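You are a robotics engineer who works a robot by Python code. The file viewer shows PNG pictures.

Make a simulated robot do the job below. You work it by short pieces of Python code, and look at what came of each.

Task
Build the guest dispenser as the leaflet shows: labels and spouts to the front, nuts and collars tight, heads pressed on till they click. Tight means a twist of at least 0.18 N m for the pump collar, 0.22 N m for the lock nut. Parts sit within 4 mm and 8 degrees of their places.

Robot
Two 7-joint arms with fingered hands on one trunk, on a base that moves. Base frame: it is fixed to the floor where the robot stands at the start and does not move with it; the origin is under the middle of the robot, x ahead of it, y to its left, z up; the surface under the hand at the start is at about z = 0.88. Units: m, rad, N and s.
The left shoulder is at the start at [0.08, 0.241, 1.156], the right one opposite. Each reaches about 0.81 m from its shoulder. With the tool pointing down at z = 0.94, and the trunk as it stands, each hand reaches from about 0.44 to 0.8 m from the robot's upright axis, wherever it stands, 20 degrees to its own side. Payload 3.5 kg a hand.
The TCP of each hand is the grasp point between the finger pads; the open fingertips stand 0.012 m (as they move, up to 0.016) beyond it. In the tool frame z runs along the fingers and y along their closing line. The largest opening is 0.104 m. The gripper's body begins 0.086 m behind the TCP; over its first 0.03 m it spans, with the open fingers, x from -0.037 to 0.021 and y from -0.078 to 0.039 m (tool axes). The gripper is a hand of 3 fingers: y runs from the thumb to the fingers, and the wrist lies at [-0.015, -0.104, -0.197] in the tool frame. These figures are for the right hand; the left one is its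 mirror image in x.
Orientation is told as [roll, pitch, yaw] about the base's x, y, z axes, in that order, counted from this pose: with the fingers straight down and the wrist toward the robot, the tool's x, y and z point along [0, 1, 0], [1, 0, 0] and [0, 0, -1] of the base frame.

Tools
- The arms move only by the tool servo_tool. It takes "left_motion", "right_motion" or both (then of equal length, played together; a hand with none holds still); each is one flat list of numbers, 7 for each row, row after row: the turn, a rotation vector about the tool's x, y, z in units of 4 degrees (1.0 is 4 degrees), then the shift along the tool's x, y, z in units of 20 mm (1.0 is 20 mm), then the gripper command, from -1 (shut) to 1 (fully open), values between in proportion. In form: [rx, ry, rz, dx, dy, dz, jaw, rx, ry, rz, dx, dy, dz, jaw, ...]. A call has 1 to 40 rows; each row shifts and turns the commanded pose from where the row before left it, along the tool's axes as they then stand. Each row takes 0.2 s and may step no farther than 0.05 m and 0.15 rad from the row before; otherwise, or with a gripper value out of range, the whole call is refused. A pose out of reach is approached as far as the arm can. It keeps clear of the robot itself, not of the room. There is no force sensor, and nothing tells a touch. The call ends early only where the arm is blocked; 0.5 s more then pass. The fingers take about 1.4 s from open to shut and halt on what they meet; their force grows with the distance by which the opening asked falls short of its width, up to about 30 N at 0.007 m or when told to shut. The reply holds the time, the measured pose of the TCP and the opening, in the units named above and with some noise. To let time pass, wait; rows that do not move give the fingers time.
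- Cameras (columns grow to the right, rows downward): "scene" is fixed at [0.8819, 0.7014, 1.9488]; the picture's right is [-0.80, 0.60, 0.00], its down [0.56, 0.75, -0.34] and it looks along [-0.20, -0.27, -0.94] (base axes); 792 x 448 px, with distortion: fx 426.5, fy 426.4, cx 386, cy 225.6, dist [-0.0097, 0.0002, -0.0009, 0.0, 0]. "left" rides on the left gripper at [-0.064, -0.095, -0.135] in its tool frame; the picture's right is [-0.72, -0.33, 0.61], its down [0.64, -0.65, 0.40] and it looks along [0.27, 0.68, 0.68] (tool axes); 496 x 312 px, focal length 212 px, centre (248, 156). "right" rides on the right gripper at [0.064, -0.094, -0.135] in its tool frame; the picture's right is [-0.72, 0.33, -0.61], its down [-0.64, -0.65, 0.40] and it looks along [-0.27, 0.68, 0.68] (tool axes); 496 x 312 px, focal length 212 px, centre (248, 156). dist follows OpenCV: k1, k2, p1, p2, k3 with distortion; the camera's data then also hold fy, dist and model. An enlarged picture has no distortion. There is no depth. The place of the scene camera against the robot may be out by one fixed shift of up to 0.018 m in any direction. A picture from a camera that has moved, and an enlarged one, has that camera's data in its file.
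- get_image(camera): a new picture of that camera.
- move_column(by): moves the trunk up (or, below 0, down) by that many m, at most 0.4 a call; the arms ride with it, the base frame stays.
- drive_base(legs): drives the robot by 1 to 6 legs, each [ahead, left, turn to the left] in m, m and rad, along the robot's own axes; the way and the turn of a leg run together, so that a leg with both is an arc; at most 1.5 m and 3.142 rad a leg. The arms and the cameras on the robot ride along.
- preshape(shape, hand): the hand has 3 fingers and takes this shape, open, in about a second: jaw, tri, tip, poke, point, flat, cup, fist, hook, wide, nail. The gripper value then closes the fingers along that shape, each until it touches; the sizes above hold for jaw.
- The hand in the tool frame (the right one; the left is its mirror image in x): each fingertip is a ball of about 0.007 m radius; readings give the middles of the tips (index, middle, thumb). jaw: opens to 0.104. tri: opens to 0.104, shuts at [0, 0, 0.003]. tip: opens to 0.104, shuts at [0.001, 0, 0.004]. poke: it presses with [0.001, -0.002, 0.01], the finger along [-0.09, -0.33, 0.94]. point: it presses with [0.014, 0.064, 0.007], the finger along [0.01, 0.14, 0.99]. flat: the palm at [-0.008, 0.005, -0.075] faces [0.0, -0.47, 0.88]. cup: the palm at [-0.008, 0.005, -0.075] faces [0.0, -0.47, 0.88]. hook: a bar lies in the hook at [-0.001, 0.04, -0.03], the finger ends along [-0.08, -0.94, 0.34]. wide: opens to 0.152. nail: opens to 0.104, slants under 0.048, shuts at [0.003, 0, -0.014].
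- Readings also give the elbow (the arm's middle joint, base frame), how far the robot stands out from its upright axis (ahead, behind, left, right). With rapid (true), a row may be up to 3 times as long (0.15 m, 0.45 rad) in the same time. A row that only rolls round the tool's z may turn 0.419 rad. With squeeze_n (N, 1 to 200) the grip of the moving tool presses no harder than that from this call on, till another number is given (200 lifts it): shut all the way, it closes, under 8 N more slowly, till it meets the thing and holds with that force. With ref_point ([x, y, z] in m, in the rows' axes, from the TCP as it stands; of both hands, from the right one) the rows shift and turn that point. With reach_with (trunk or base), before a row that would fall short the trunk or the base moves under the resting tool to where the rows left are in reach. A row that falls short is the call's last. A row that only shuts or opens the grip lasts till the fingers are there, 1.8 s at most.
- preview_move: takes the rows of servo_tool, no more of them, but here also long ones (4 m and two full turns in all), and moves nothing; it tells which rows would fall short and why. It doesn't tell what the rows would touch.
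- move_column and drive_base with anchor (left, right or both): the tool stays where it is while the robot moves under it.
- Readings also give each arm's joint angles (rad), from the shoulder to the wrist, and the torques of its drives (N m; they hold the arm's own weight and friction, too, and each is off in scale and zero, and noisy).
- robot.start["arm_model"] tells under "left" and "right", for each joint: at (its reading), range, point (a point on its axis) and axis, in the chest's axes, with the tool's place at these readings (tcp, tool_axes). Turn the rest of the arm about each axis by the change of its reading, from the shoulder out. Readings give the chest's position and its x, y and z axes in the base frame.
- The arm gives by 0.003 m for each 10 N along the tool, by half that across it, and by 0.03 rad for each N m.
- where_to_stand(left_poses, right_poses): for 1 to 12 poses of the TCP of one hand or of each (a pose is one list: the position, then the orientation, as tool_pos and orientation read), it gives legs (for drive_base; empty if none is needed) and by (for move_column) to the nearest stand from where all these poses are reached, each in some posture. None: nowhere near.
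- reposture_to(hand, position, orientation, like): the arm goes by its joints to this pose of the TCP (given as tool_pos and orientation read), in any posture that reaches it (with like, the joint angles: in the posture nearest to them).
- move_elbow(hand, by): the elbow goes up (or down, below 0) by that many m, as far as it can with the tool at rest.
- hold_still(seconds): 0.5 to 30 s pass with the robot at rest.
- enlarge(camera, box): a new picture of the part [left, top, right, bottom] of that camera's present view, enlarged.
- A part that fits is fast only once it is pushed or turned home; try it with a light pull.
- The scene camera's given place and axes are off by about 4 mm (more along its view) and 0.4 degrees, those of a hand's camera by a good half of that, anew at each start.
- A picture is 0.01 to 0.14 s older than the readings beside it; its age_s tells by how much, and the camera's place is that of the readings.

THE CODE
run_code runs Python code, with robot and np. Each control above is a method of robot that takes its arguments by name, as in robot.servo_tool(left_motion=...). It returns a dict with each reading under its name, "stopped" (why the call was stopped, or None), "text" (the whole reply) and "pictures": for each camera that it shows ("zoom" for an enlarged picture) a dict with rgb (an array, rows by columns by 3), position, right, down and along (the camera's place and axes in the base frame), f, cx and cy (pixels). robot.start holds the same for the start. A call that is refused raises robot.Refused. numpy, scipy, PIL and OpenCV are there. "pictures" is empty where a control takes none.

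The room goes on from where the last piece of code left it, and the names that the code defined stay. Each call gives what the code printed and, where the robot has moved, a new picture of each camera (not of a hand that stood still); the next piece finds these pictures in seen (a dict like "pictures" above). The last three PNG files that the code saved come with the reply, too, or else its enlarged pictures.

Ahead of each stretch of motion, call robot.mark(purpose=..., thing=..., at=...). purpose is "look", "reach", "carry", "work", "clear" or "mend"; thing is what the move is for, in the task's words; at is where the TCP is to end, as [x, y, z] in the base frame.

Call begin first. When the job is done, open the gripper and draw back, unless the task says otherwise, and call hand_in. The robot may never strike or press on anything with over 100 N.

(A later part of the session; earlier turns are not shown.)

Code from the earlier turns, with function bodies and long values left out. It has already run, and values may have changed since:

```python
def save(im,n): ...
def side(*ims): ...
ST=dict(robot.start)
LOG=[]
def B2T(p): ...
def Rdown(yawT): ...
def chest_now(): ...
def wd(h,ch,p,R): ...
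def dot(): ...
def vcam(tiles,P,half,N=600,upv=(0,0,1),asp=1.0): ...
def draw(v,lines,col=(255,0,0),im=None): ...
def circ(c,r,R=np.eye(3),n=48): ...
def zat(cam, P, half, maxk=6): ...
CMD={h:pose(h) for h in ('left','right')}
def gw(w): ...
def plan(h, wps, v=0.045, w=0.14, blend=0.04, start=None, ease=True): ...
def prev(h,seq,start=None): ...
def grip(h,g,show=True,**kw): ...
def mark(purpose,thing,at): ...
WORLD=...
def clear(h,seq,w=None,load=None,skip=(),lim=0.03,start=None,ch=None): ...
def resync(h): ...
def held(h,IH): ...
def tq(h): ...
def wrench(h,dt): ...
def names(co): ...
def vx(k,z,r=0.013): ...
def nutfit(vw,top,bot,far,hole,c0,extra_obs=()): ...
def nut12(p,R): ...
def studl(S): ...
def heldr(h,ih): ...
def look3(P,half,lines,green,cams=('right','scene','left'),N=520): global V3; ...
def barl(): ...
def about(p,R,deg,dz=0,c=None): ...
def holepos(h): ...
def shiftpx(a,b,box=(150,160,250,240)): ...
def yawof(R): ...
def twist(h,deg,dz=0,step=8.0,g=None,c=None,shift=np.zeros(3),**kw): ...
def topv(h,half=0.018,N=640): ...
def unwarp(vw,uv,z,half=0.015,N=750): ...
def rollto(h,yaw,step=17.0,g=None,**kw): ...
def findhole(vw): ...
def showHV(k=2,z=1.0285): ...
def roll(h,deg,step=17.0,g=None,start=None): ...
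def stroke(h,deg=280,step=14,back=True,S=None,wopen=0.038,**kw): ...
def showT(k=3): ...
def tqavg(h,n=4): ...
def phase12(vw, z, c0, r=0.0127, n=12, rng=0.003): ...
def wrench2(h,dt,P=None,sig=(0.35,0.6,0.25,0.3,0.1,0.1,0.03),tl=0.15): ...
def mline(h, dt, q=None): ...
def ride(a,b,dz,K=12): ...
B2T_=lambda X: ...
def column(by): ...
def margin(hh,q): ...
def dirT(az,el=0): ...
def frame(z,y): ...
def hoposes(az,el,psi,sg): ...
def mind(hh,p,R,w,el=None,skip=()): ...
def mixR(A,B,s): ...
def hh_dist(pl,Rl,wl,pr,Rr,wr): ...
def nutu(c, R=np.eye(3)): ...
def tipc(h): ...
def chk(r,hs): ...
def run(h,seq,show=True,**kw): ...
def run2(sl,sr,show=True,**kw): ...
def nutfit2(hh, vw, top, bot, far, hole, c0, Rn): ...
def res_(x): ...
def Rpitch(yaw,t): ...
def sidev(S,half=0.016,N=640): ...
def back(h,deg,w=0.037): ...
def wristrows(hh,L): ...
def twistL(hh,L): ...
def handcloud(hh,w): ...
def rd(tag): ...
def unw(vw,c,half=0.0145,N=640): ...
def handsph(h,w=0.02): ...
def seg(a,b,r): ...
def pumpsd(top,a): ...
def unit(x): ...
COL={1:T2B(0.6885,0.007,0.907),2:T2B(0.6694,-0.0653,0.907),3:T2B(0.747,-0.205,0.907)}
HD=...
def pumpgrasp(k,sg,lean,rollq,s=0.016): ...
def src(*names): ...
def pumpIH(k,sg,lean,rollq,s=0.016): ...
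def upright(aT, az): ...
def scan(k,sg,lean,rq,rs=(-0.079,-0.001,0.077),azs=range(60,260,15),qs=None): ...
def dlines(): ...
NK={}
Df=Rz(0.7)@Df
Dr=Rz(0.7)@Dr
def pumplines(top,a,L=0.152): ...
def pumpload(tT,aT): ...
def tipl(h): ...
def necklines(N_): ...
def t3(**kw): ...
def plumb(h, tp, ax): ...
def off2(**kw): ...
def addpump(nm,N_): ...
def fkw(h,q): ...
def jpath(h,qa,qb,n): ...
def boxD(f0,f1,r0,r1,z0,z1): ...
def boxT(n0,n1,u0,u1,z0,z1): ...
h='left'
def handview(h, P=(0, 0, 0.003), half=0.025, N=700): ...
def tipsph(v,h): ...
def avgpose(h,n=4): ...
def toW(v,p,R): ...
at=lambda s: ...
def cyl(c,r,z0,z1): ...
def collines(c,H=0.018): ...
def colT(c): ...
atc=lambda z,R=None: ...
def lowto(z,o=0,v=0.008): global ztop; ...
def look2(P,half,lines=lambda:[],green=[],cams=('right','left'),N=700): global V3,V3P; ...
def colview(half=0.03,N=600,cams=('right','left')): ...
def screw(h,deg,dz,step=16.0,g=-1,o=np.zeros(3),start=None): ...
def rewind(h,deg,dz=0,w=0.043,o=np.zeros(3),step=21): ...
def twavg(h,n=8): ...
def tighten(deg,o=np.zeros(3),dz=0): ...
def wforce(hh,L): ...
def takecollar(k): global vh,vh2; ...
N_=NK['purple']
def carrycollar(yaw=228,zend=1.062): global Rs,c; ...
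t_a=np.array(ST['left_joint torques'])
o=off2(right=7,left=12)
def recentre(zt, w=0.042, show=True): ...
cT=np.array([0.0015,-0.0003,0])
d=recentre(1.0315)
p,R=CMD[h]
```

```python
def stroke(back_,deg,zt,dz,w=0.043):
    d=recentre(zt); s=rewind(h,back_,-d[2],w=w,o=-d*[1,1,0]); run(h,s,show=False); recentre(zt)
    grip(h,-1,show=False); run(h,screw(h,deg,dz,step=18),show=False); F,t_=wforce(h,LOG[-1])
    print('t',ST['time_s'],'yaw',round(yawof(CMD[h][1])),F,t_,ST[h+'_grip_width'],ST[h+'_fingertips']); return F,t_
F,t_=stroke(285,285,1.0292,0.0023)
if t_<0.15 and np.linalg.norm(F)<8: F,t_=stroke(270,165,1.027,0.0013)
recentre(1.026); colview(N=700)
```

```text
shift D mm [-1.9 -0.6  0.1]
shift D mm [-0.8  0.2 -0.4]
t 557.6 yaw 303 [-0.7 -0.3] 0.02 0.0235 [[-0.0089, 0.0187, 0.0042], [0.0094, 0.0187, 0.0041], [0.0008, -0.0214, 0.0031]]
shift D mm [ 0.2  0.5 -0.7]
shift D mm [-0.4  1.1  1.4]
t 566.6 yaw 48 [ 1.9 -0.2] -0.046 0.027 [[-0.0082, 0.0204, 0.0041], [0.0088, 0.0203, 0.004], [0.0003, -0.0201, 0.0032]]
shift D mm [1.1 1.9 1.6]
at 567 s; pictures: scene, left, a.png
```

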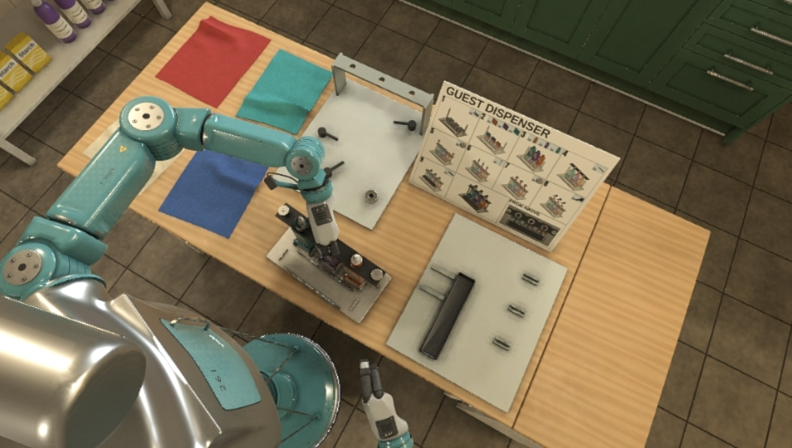

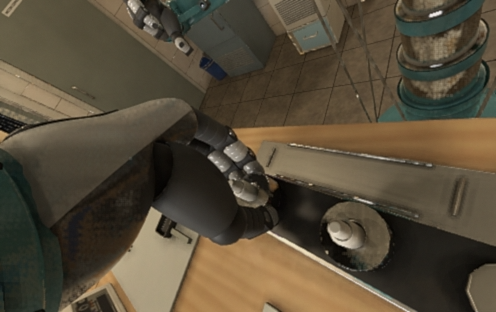

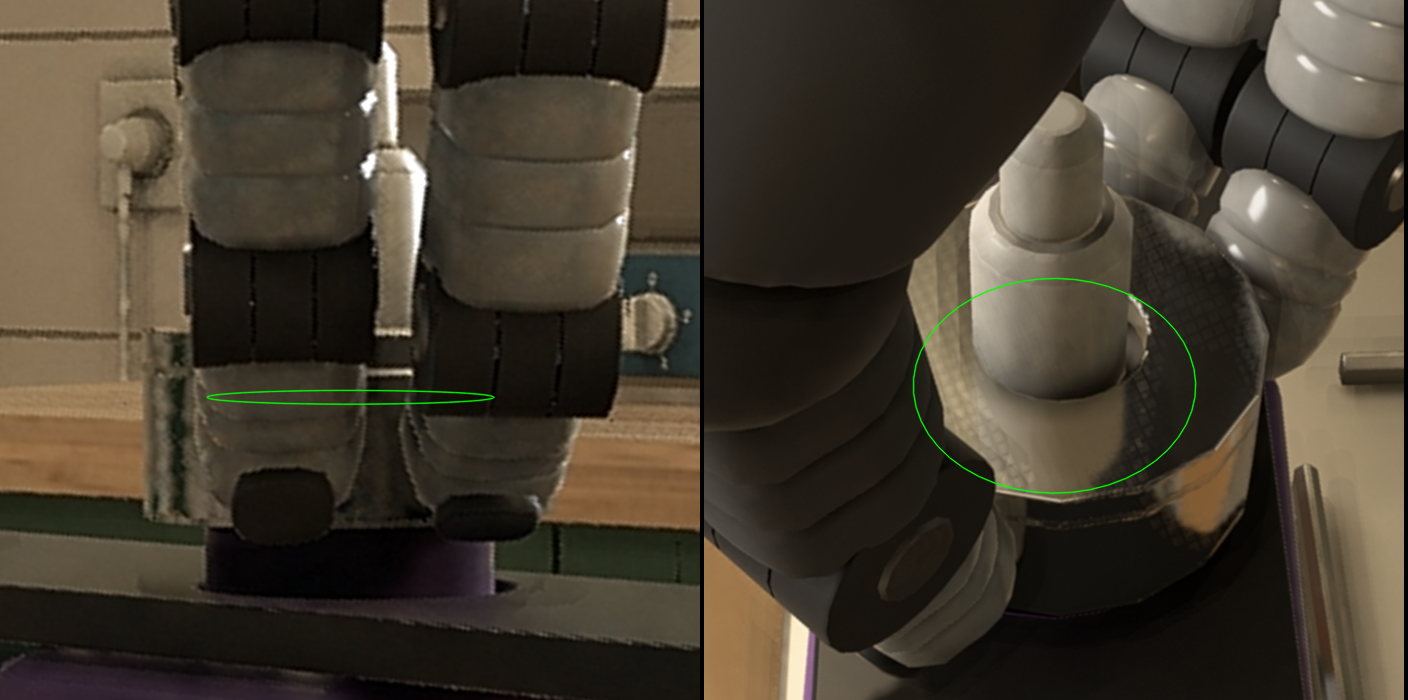

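```python
def finish(maxn=8):
    last=0; hist=[]
    for i in range(maxn):
        F,_=wforce(h,LOG[-1]); o=(F[0]*Df+F[1]*Dr)*0.00025 if np.linalg.norm(F)>1.5 else np.zeros(3)
        t_=tighten(15 if last<0.13 else 8,o=o); F,_=wforce(h,LOG[-1]); print('   ',F); hist.append(t_)
        if (len(hist)>1 and t_>0.27 and hist[-2]>0.2) or t_>0.36 or np.linalg.norm(F)>8: break
        if yawof(CMD[h][1])>180 and yawof(CMD[h][1])<315: break
        last=t_
finish(); colview(N=700)
```

```text
yaw 33.4 twist 0.19 axis-neck [-0.8 -0.9  0.4] tq [13.78, 1.06, 8.29, -0.04, 1.45, -0.52, -0.02] 0.0271 [[-0.0082, 0.0204, 0.0041], [0.0085, 0.0203, 0.0039], [-0.001, -0.0209, 0.0028]]
    [3.7 0.2]
yaw 25.5 twist 0.22 axis-neck [-0.7 -0.8  1.1] tq [13.11, 0.9, 7.14, 0.31, 0.77, -0.48, -0.12] 0.0251 [[-0.0086, 0.0194, 0.0038], [0.0088, 0.019, 0.0032], [-0.0024, -0.0203, 0.0029]]
    [ 0.5 -1.3]
yaw 17.8 twist 0.30 axis-neck [-0.7 -0.3  0.2] tq [14.2, 0.07, 6.36, -0.03, 0.33, -0.55, -0.2] 0.0256 [[-0.0086, 0.0194, 0.0038], [0.0088, 0.019, 0.0032], [-0.0031, -0.0203, 0.003]]
    [-1.4 -2.3]
at 570 s; pictures: scene, left, a.png
```

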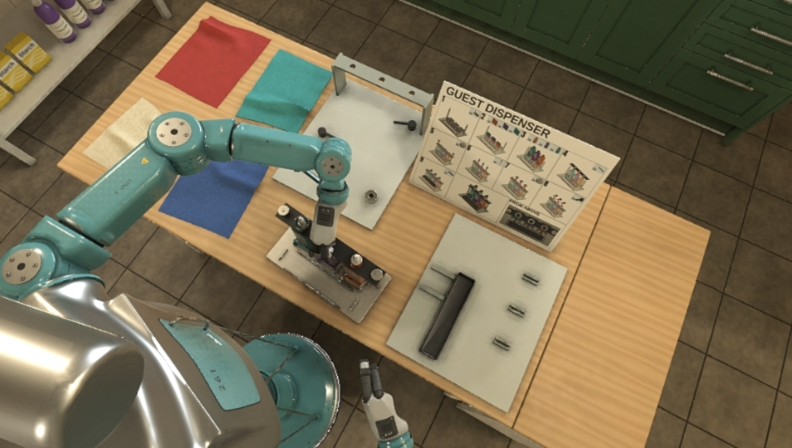

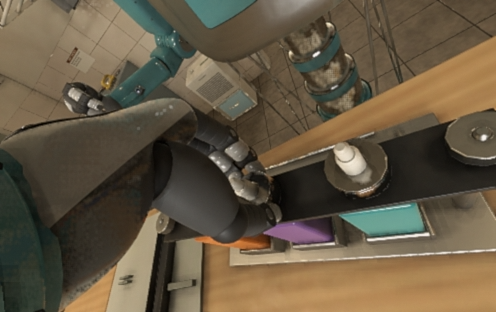

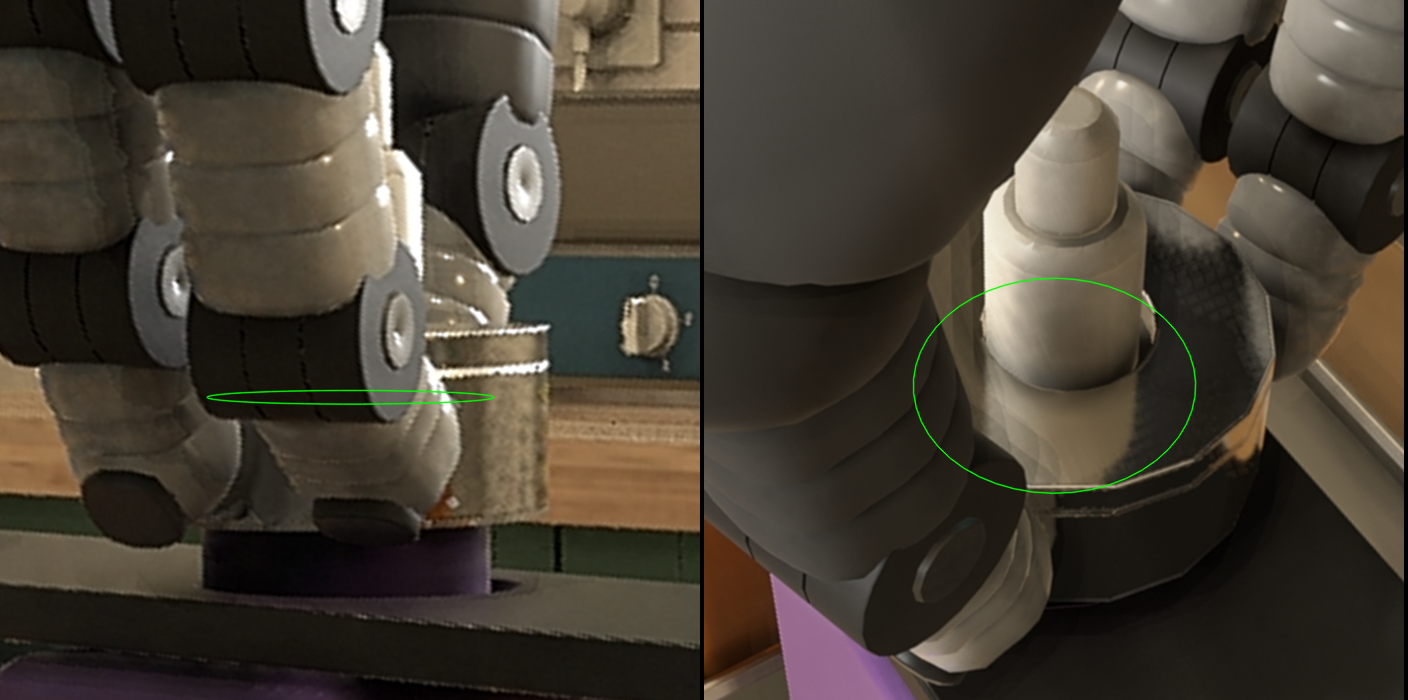

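```python
tighten(6); print(wforce(h,LOG[-1]))
mark('clear','collar',N_+[0,0,0.06])
grip(h,gw(0.044),show=False); print('zero',wforce(h,LOG[-1]))
WORLD['col_purple']=cyl(N_,0.0173,1.014,1.0305)
resync(h); p,R=CMD[h]
Rc=Rdown(140); cg=np.array([0.0005,0,0]); pc=COL[1]+[0,0,-0.006]-Rc@cg
seqA=plan(h,[(p+[0,0,0.058],R,gw(0.046)),(pc*0.75+p*0.25+[0,0,0.10],mixR(R,Rc,0.85),gw(0.05)),(pc+[0,0,0.025],Rc,gw(0.048),0.03)],blend=0.04,w=0.148)
clear(h,seqA); r=prev(h,seqA+[(pc,Rc,0)])
if 'every row is in reach' in r['text']:
    mark('reach','collar',pc); run(h,seqA,squeeze_n=16); CMD[h]=avgpose(h)
    look3(COL[1]-[0,0,0.005],0.03,lambda:collines(COL[1],0.0165),[],cams=('left','scene'),N=700)
```

```text
yaw 11.9 twist 0.40 axis-neck [-1.8  0.9 -0.4] tq [14.24, 0.44, 6.56, -0.47, 0.07, -0.35, -0.33] 0.0253 [[-0.0076, 0.0194, 0.0039], [0.0089, 0.02, 0.0039], [-0.0031, -0.0203, 0.003]]
(array([-3.1, -1.7]), np.float64(0.401))
zero (array([ 0.3, -0. ]), np.float64(-0.025))
tcp vs cam [-0.3 -0.8 -0.5] [ 0.05 -0.01  0.02]
clear: {'bar': (6, 1, 'z0.00'), 'C1': (14, 20, 'z0.00'), 'purple': (8, 1, 'z0.00'), 'pump_purple': (9, 5, 'z0.00'), 'matL': (26, 20, 'z0.00'), 'col_purple': (3, 1, 'z0.00')} wrist dist 0.47..0.52 rows 20
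21 rows: every row is in reach
left fingertips at the last pose, as now bent (base frame): [[0.6, 0.309, 0.896], [0.595, 0.292, 0.896], [0.654, 0.285, 0.898]]
t 576.5 left T [0.6887 0.0082 0.9274] D [-0.1898 -0.0217  0.9274] oriT [-3.000e-01  1.000e-01  1.398e+02] w 0.0483 | err mm [-0.1  0.8  1.4] deg [ 0.3  -0.2  -0.18] 
   q [1.583, 0.37, -2.11, 1.138, 1.3, -0.473, 0.723] tq [15.2, 0.6, 6.05, -1.19, -0.21, 0.33, 0.07] el [ 0.9  -0.27  1.26] chest z 1.2915 stopped: None
at 577 s; pictures: scene, left, a.png
```

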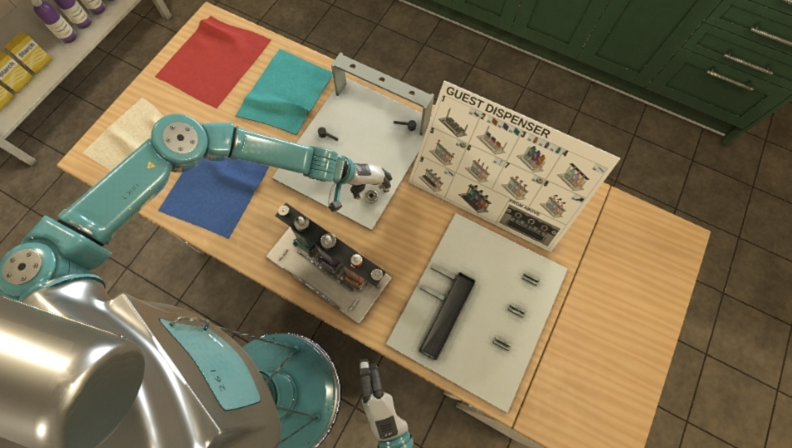

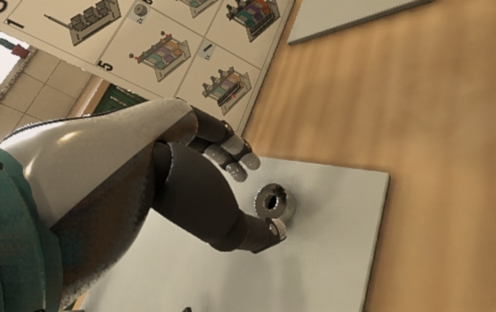

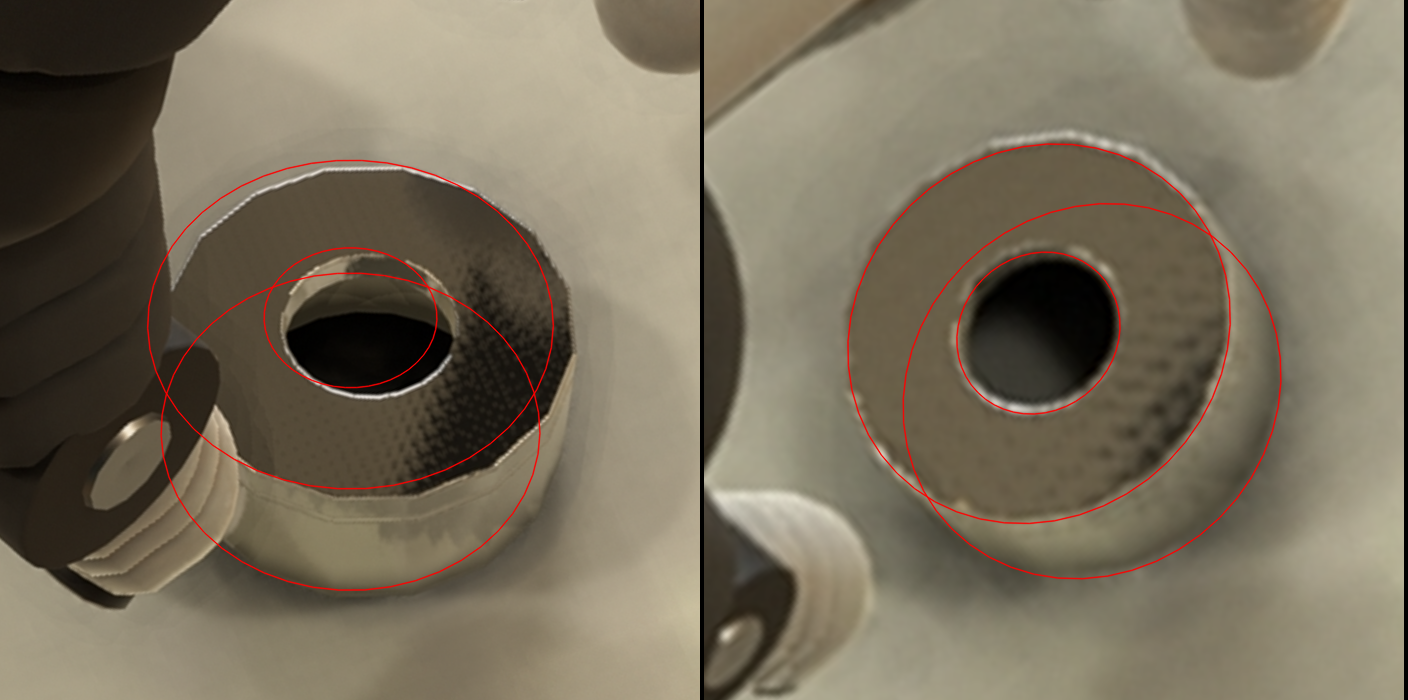

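```python
N_=NK['orange']; takecollar(1)
```

```text
t 579.2 left T [0.6899 0.0055 0.9004] D [-0.1883 -0.0243  0.9004] oriT [ 2.000e-01 -1.000e-01  1.402e+02] w 0.0286 | err mm [ 1.1 -1.9 -0.6] deg [-0.19  0.17  0.23] 
   q [1.522, 0.346, -2.114, 1.084, 1.239, -0.443, 0.763] tq [14.72, -0.28, 6.07, -1.36, -0.11, 0.28, 0.04] el [ 0.9  -0.27  1.24] chest z 1.2915 stopped: None
[[-0.0079, 0.02, 0.0044], [0.0082, 0.0205, 0.0035], [-0.0006, -0.0214, 0.0031]]
t 580.3 left T [0.689  0.0068 0.9299] D [-0.1893 -0.0231  0.9299] oriT [  0.2  -0.2 140.3] w 0.0268 | err mm [ 0.2 -0.6 -1.1] deg [-0.18  0.23  0.34] 
   q [1.585, 0.384, -2.093, 1.166, 1.246, -0.499, 0.766] tq [14.81, -0.13, 6.69, -1.61, 0.01, 0.29, -0.01] el [ 0.9  -0.28  1.26] chest z 1.2915 stopped: None
[[-0.0092, 0.0201, 0.004], [0.0086, 0.0211, 0.0031], [-0.0006, -0.0214, 0.0031]]
at 580 s; pictures: scene, left, a.png
```

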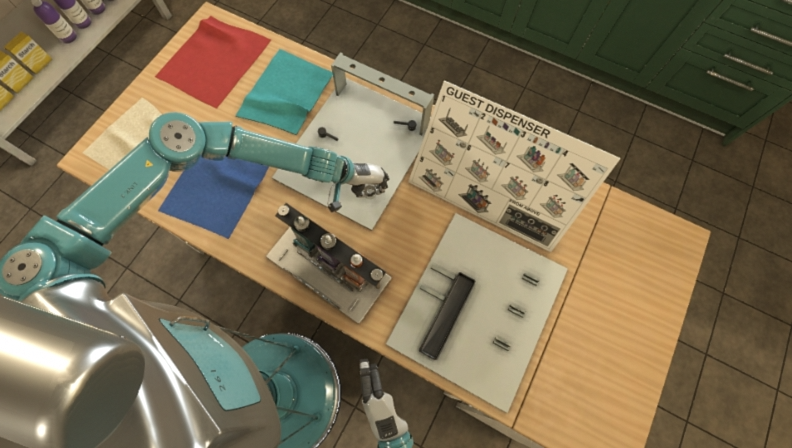

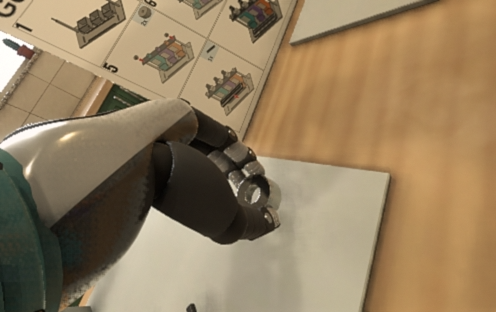

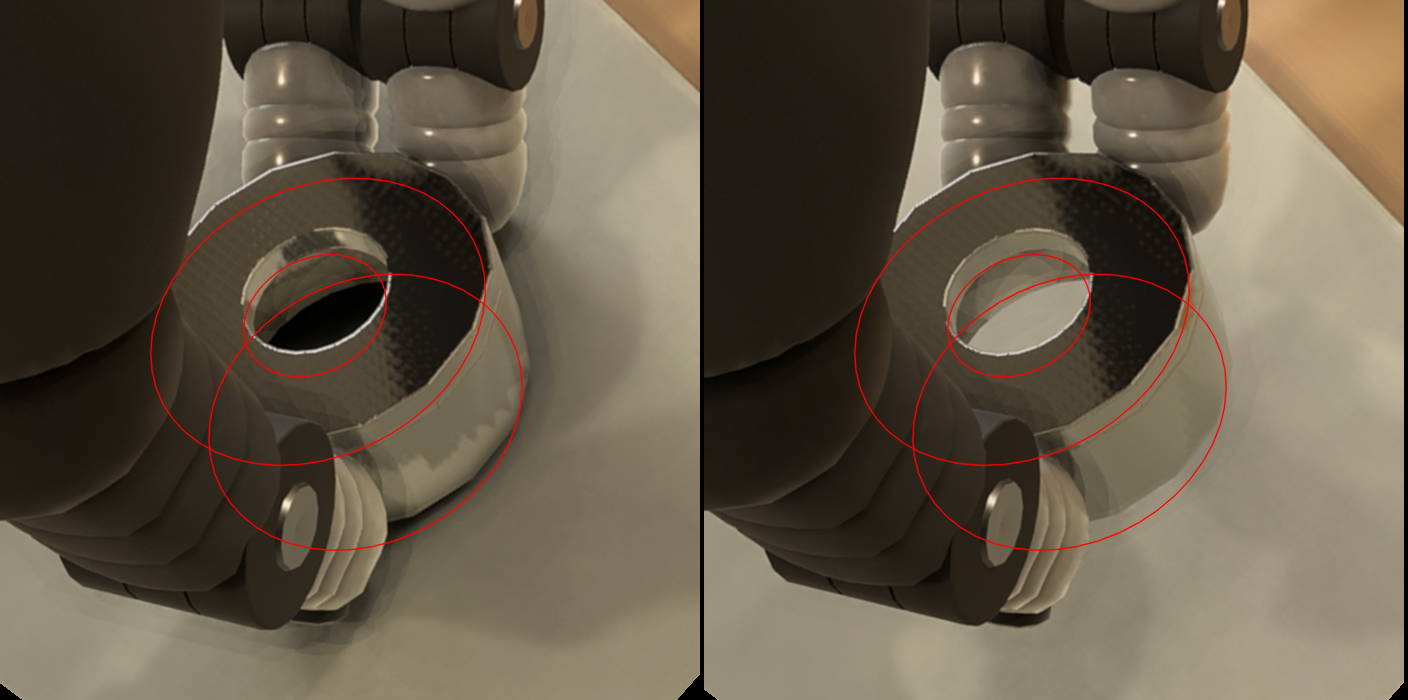

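```python
cT3=np.array([0.0005,0,-0.006]); seqC,r=carrycollar(yaw=226)
P_=N_+[0,0,0.002]; clear(h,[(P_,Rdown(y),0) for y in range(210,-60,-15)],w=0.043,start=(P_,Rdown(226)),lim=0.06)
print([(y,round(wd(h,chest_now(),P_,Rdown(y)),3)) for y in (226,200,0,-15,-30,-45,-60)]); dot()
```

```text
tcp vs cam [-0.7 -0.6 -0.3] [ 0.17 -0.04  0.07]
clear: {'pump_orange': (11, 13, 'load')} wrist dist 0.45..0.51 rows 13
29 rows: left hand would fall short: row 27, 28, 29 (row 27: joint 6 at its end (1 is at the shoulder); short by 0.003 m and 0.122 rad; another posture of the arm reaches the last pose; with reach_with the robot looks for a place from which the rows are in reach)
left fingertips at the last pose, as now bent (base frame): [[0.78, 0.422, 1.021], [0.794, 0.432, 1.021], [0.76, 0.46, 1.022]]
clear: {'postR': (2, 11, 'z-0.01'), 'bar': (4, 1, 'z0.00'), 'nutR': (0, 11, 'z-0.01'), 'purple': (24, 10, 'z-0.01'), 'orange': (9, 1, 'z0.00'), 'pump_orange': (9, 14, 'z0.00'), 'pump_purple': (23, 10, 'z-0.03'), 'col_purple': (17, 10, 'z-0.01')} wrist dist 0.38..0.59 rows 18
[(226, np.float64(0.494)), (200, np.float64(0.448)), (0, np.float64(0.571)), (-15, np.float64(0.584)), (-30, np.float64(0.591)), (-45, np.float64(0.592)), (-60, np.float64(0.588))]
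at 580 s; pictures: scene, dot.png
```

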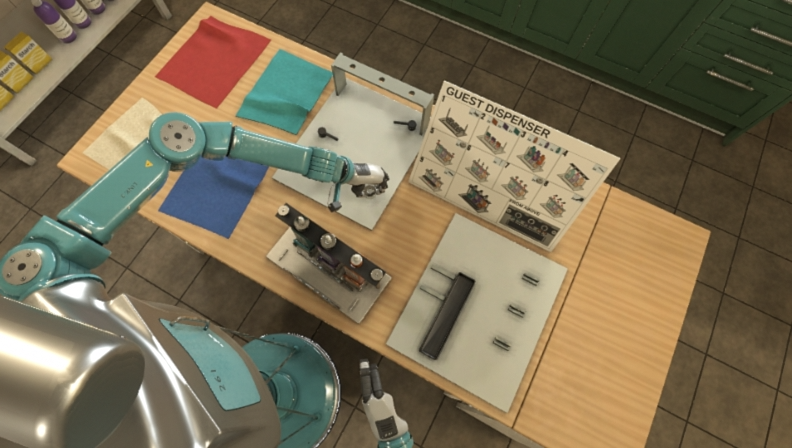

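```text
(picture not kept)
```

```python
run(h,seqC); CMD[h]=avgpose(h); c,_=held(h,(cT3,np.eye(3))); print(ST['left_fingertips'])
look2(N_+[0,0,0.018],0.03,lambda:collines(c,0.0165),necklines(N_)[::2])
```

```text
t 584.1 left T [0.8873 0.0816 1.0578] D [-0.0014  0.0748  1.0578] oriT [ 1.000e-01  1.000e-01 -1.345e+02] w 0.0261 | err mm [-0.1 -2.4  1.8] deg [ 0.02 -0.13 -0.45] 
   q [1.707, -0.117, -1.766, 1.342, 1.328, -1.932, 2.538] tq [12.31, 1.42, 6.42, -0.54, -0.46, -0.32, 0.09] el [ 0.94 -0.13  1.3 ] chest z 1.2899 stopped: None
[[-0.0079, 0.0198, 0.0035], [0.0081, 0.0194, 0.0036], [-0.0006, -0.0214, 0.0031]]
at 584 s; pictures: scene, left, a.png
```

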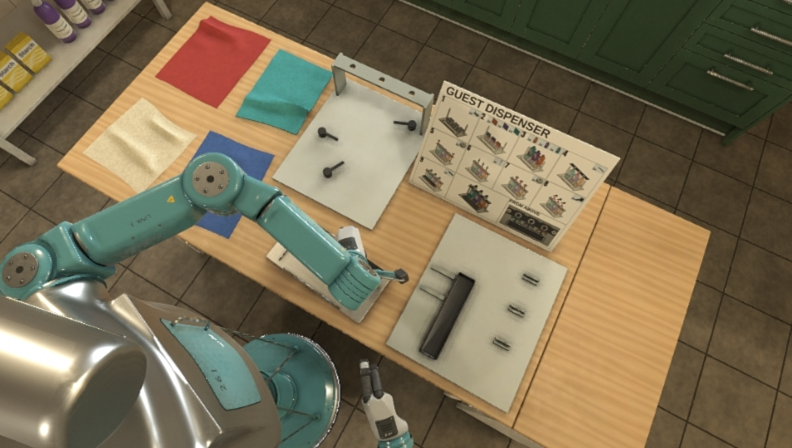

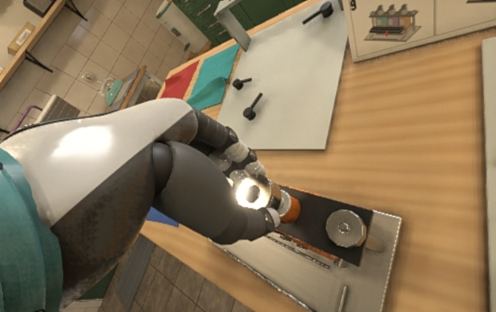

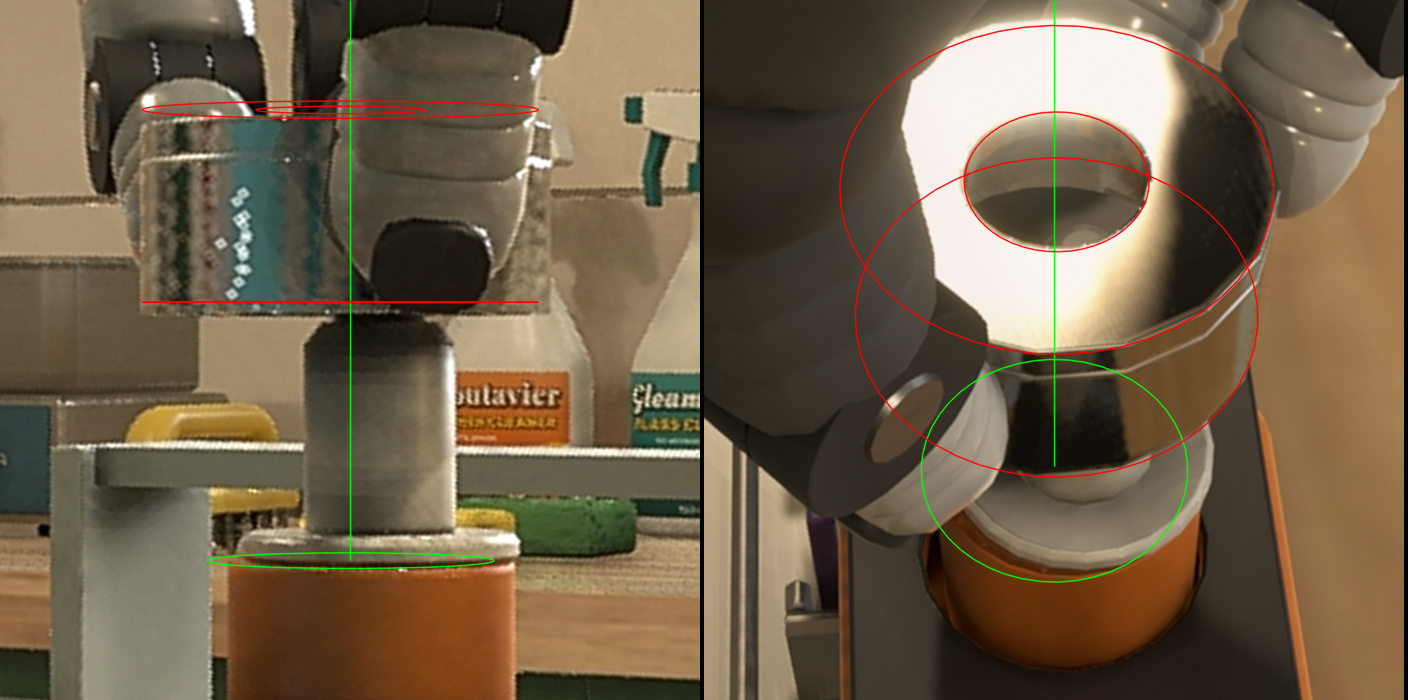

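```python
o=off2(right=-30,left=-17); ztop=1.0625; lowto(1.046,o); t_a=np.array(ST['left_joint torques'])
look2(N_+[0,0,0.008],0.03,green=[circ(N_,0.0123)])
```

```text
offset D mm [ 1.3 -2.2]
t 585.2 left T [0.8864 0.0849 1.0392] D [-0.0027  0.078   1.0392] oriT [ 1.000e-01  1.000e-01 -1.345e+02] w 0.027 | err mm [ 0.4 -0.1 -1.4] deg [ 0.01 -0.11 -0.01] 
   q [1.627, -0.124, -1.737, 1.309, 1.237, -1.948, 2.519] tq [13.06, 0.72, 6.38, -0.28, -0.44, -0.29, 0.09] el [ 0.94 -0.12  1.28] chest z 1.291 stopped: None
at 585 s; pictures: scene, left, a.png
```

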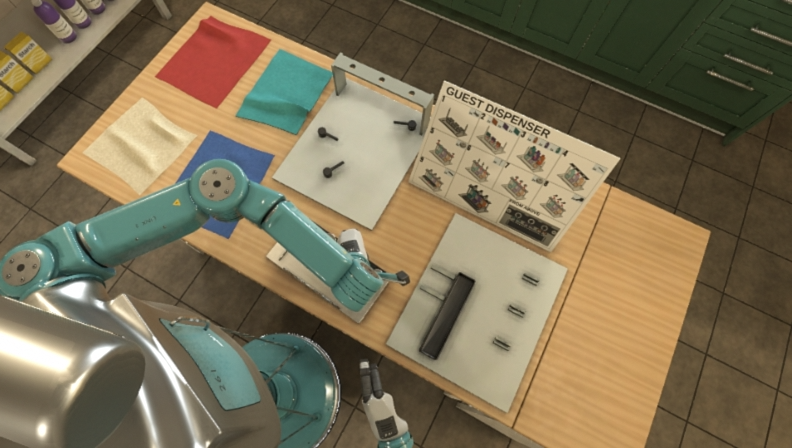

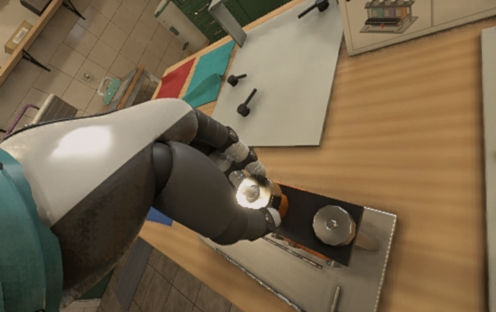

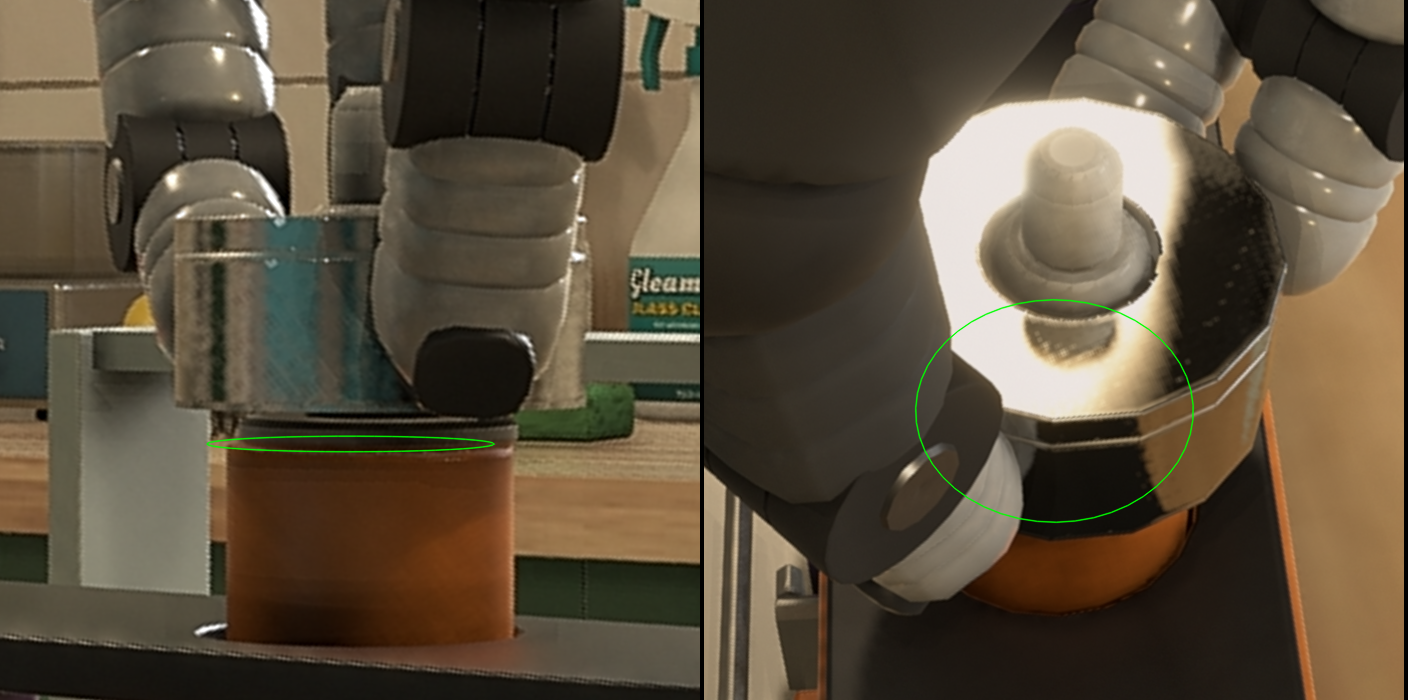

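```python
o=off2(right=6,left=2); ztop=1.0245+(450-218)*0.0000857; lowto(1.0352,o,v=0.003); print(wforce(h,LOG[-1]),wrench(h,tq(h)-t_a))
cT=np.array([0.0008,0,0]); recentre(1.0305); colview(N=700)
```

```text
offset D mm [-0.1  0.5]
t 586.6 left T [0.8866 0.0838 1.0314] D [-0.0024  0.0769  1.0314] oriT [ 1.000e-01  1.000e-01 -1.345e+02] w 0.0276 | err mm [ 0.5 -0.7 -0.1] deg [ 0.01 -0.11 -0.01] 
   q [1.611, -0.119, -1.747, 1.316, 1.227, -1.939, 2.529] tq [11.53, 0.4, 5.93, -0.61, -0.15, -0.26, -0.01] el [ 0.94 -0.12  1.28] chest z 1.291 stopped: None
(array([1.3, 0.5]), np.float64(-0.023)) (array([-0.3,  0.2,  2.6]), array([ 0.09,  0.1 , -0.01]))
shift D mm [ 0.7  1.3 -0.5]
at 587 s; pictures: scene, left, a.png
```

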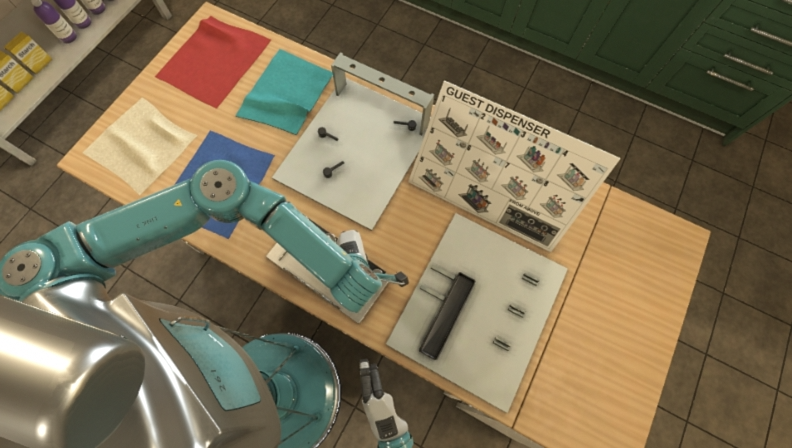

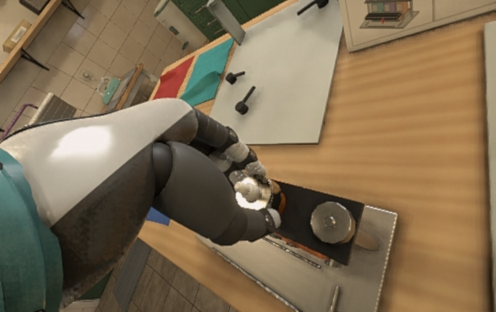

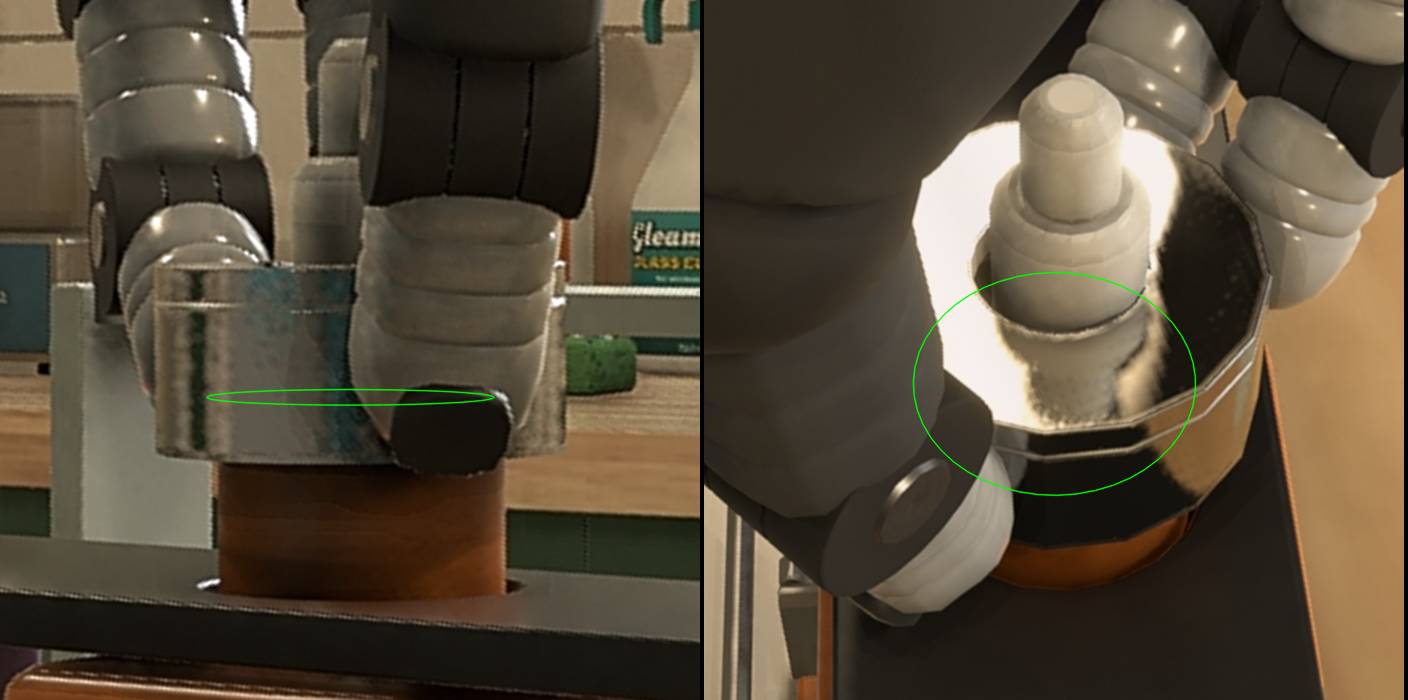

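```python
mark('work','collar',N_+[0,0,0.002]); cT=np.array([0.001,-0.0002,0])
grip(h,-1,squeeze_n=17,show=False)
run(h,screw(h,215,0.0015,step=18),show=False); F,t_=wforce(h,LOG[-1]); print(F,t_,ST['left_fingertips'])
for zt in (1.030,1.0285):
    if t_<0.15 and np.linalg.norm(F)<8: F,t_=stroke(215,215,zt,0.0016,w=0.042)
recentre(1.027); colview(N=700)
```

```text
[ 0.4 -0.1] -0.058 [[-0.0092, 0.0175, 0.003], [0.0084, 0.0196, 0.0041], [-0.0004, -0.0207, 0.0029]]
shift D mm [-0.2  0.5  0.9]
shift D mm [ 0.3 -0.5 -0.7]
t 599.0 yaw 11 [1.  0.2] -0.054 0.0261 [[-0.0086, 0.0177, 0.0033], [0.0085, 0.0194, 0.0032], [-0.0002, -0.0213, 0.003]]
shift D mm [ 0.  -0.9 -0.6]
shift D mm [-0.   0.2  0.3]
t 607.8 yaw 11 [ 1.5 -0.5] -0.073 0.0249 [[-0.0084, 0.0208, 0.0043], [0.0084, 0.0189, 0.0037], [-0.0003, -0.0196, 0.0034]]
shift D mm [ 1.  -1.  -1.1]
at 608 s; pictures: scene, left, a.png
```

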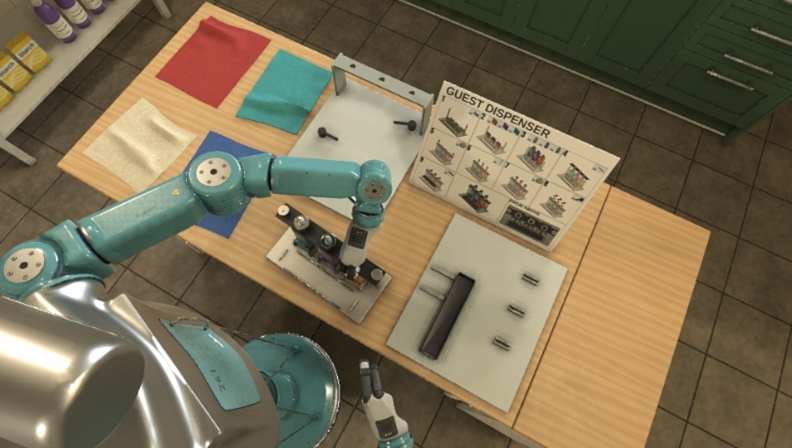

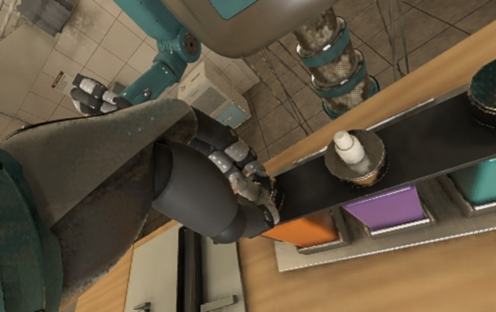

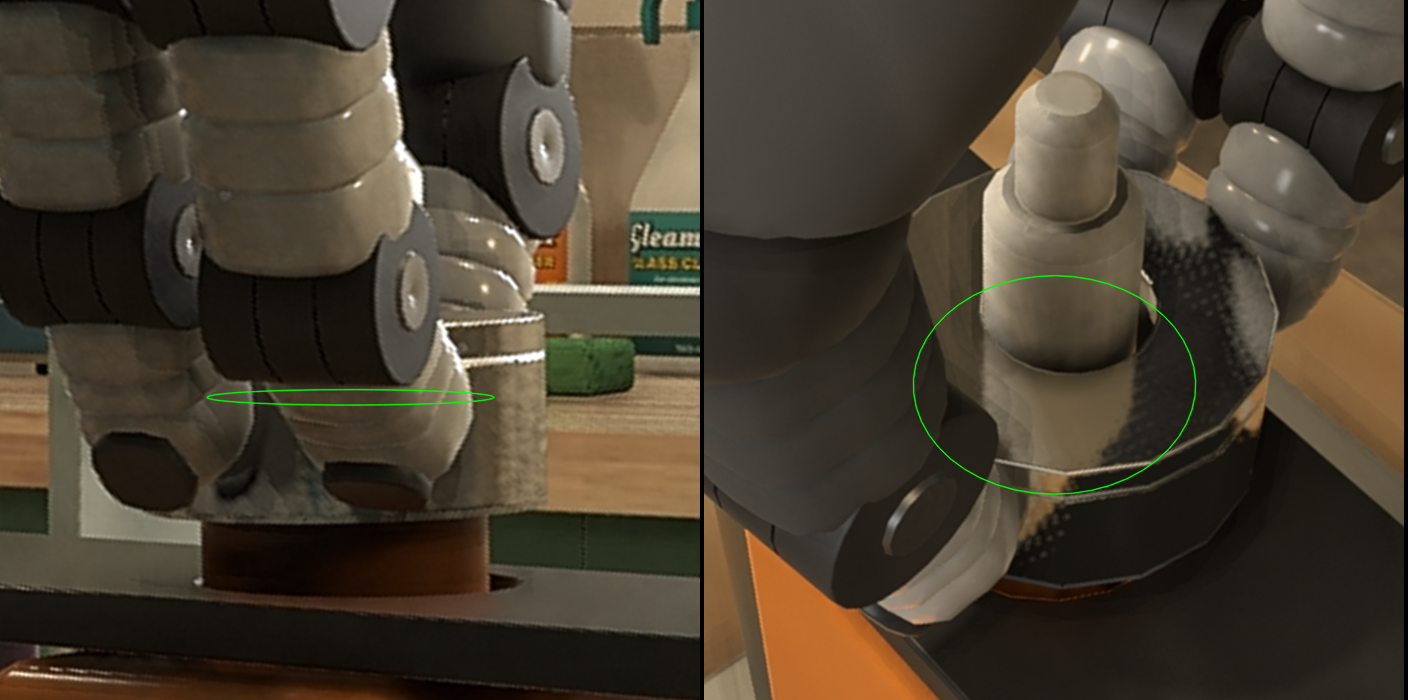

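```python
F,t_=stroke(145,90,1.0272,0.0008,w=0.042)
finish(); colview(N=700)
```

```text
shift D mm [ 1.  -1.  -0.9]
shift D mm [-0.4  1.7  1. ]
t 614.0 yaw 66 [ 0.7 -0.5] -0.03 0.0255 [[-0.0086, 0.0186, 0.0035], [0.0098, 0.0207, 0.0031], [-0.0006, -0.0212, 0.0032]]
yaw 51.0 twist 0.13 axis-neck [ 0.5 -0.6  0.3] tq [13.43, -2.23, 7.41, 0.94, 1.39, -0.12, 0.02] 0.0256 [[-0.0074, 0.0207, 0.0047], [0.0106, 0.0188, 0.0027], [-0.002, -0.0207, 0.0033]]
    [3.3 0.9]
yaw 43.4 twist 0.29 axis-neck [-0.1  0.1  0.7] tq [12.79, -1.01, 6.6, 0.73, 1.27, -0.64, -0.09] 0.0255 [[-0.0087, 0.0204, 0.0037], [0.0095, 0.0178, 0.0023], [-0.002, -0.0207, 0.0033]]
    [ 3.3 -1.1]
yaw 35.3 twist 0.28 axis-neck [-2.4  0.9  0.3] tq [13.84, 0.38, 5.85, 0.47, 0.74, -0.74, -0.13] 0.0255 [[-0.0087, 0.0204, 0.0037], [0.0095, 0.0178, 0.0023], [-0.0013, -0.0209, 0.0026]]
    [ 0.9 -2.7]
at 617 s; pictures: scene, left, a.png
```

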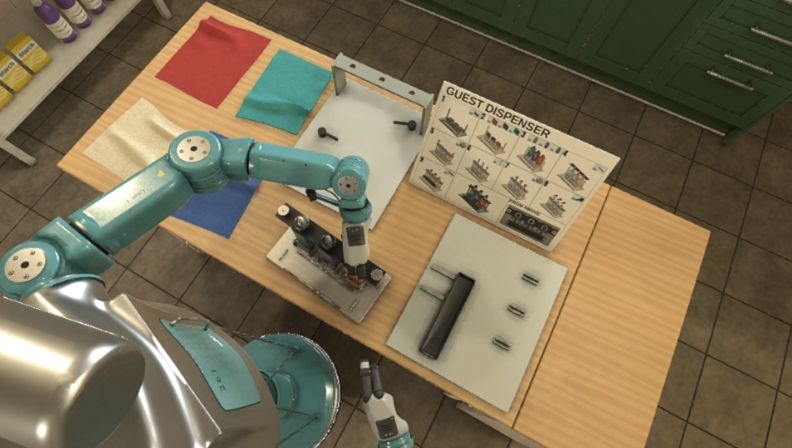

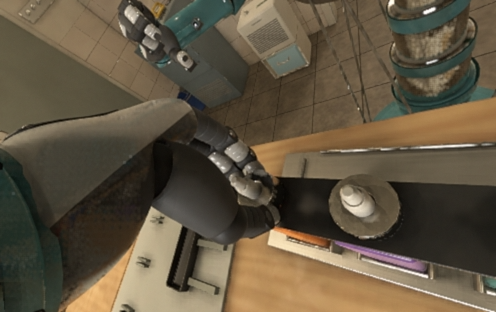

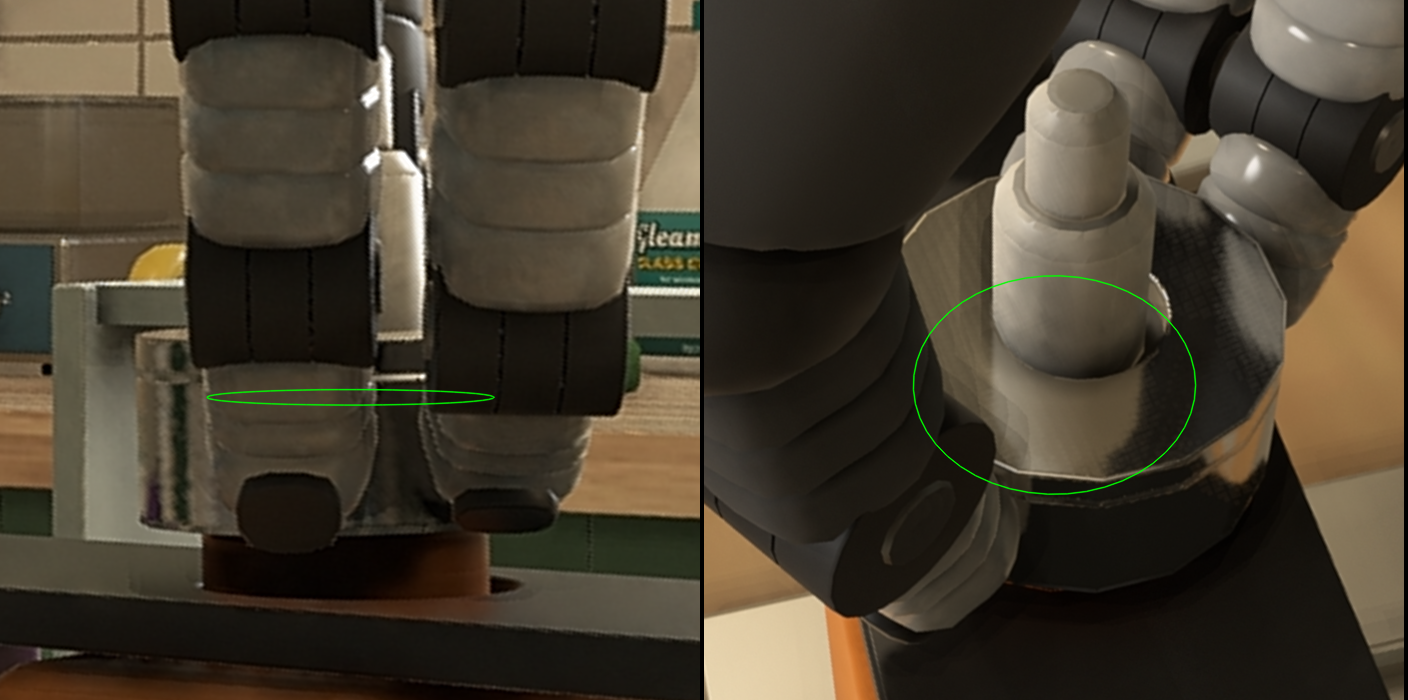

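```python
tighten(6); print(wforce(h,LOG[-1]))
mark('clear','collar',N_+[0,0,0.06])
grip(h,gw(0.042),show=False); print('zero',wforce(h,LOG[-1]))
WORLD['col_orange']=cyl(N_,0.0173,1.014,1.0305)
def headlines(c,az,H=0.021):
    d=dirT(az); e=dirT(az+90); zc=np.array([0,0,1.])
    sp=[np.array([c+d*0.011+e*s*0.0045-zc*0.002,c+d*0.055+e*s*0.0045-zc*0.002]) for s in (-1,1)]
    return [circ(c,0.0115),circ(c-zc*H,0.0115)]+sp+[np.array([sp[0][1],sp[1][1]])]
HAZ={k:np.degrees(np.arctan2(*(B2T(v[1])-B2T(v[0]))[1::-1])) for k,v in HD.items()}; print(HAZ)
ims=[]
for k in HD:
    P=HD[k][0]+dirT(HAZ[k])*0.02; v=vcam(zat('scene',P,0.045),P,0.045,520,upv=-Df); ims.append(draw(v,headlines(HD[k][0],HAZ[k])))
save(side(*ims),'a.png')
```

```text
yaw 29.4 twist 0.28 axis-neck [-2.6  1.5  0.4] tq [12.94, 1.26, 5.34, 0.94, 0.83, -1.22, -0.05] 0.0254 [[-0.0094, 0.021, 0.0036], [0.0093, 0.0172, 0.0028], [-0.0013, -0.0209, 0.0026]]
(array([ 2.3, -4.2]), np.float64(0.278))
zero (array([ 0.2, -0.1]), np.float64(-0.024))
{1: np.float64(151.99082329198617), 2: np.float64(85.91438322002502), 3: np.float64(-69.92847413546122)}
at 619 s; pictures: scene, left, a.png
```

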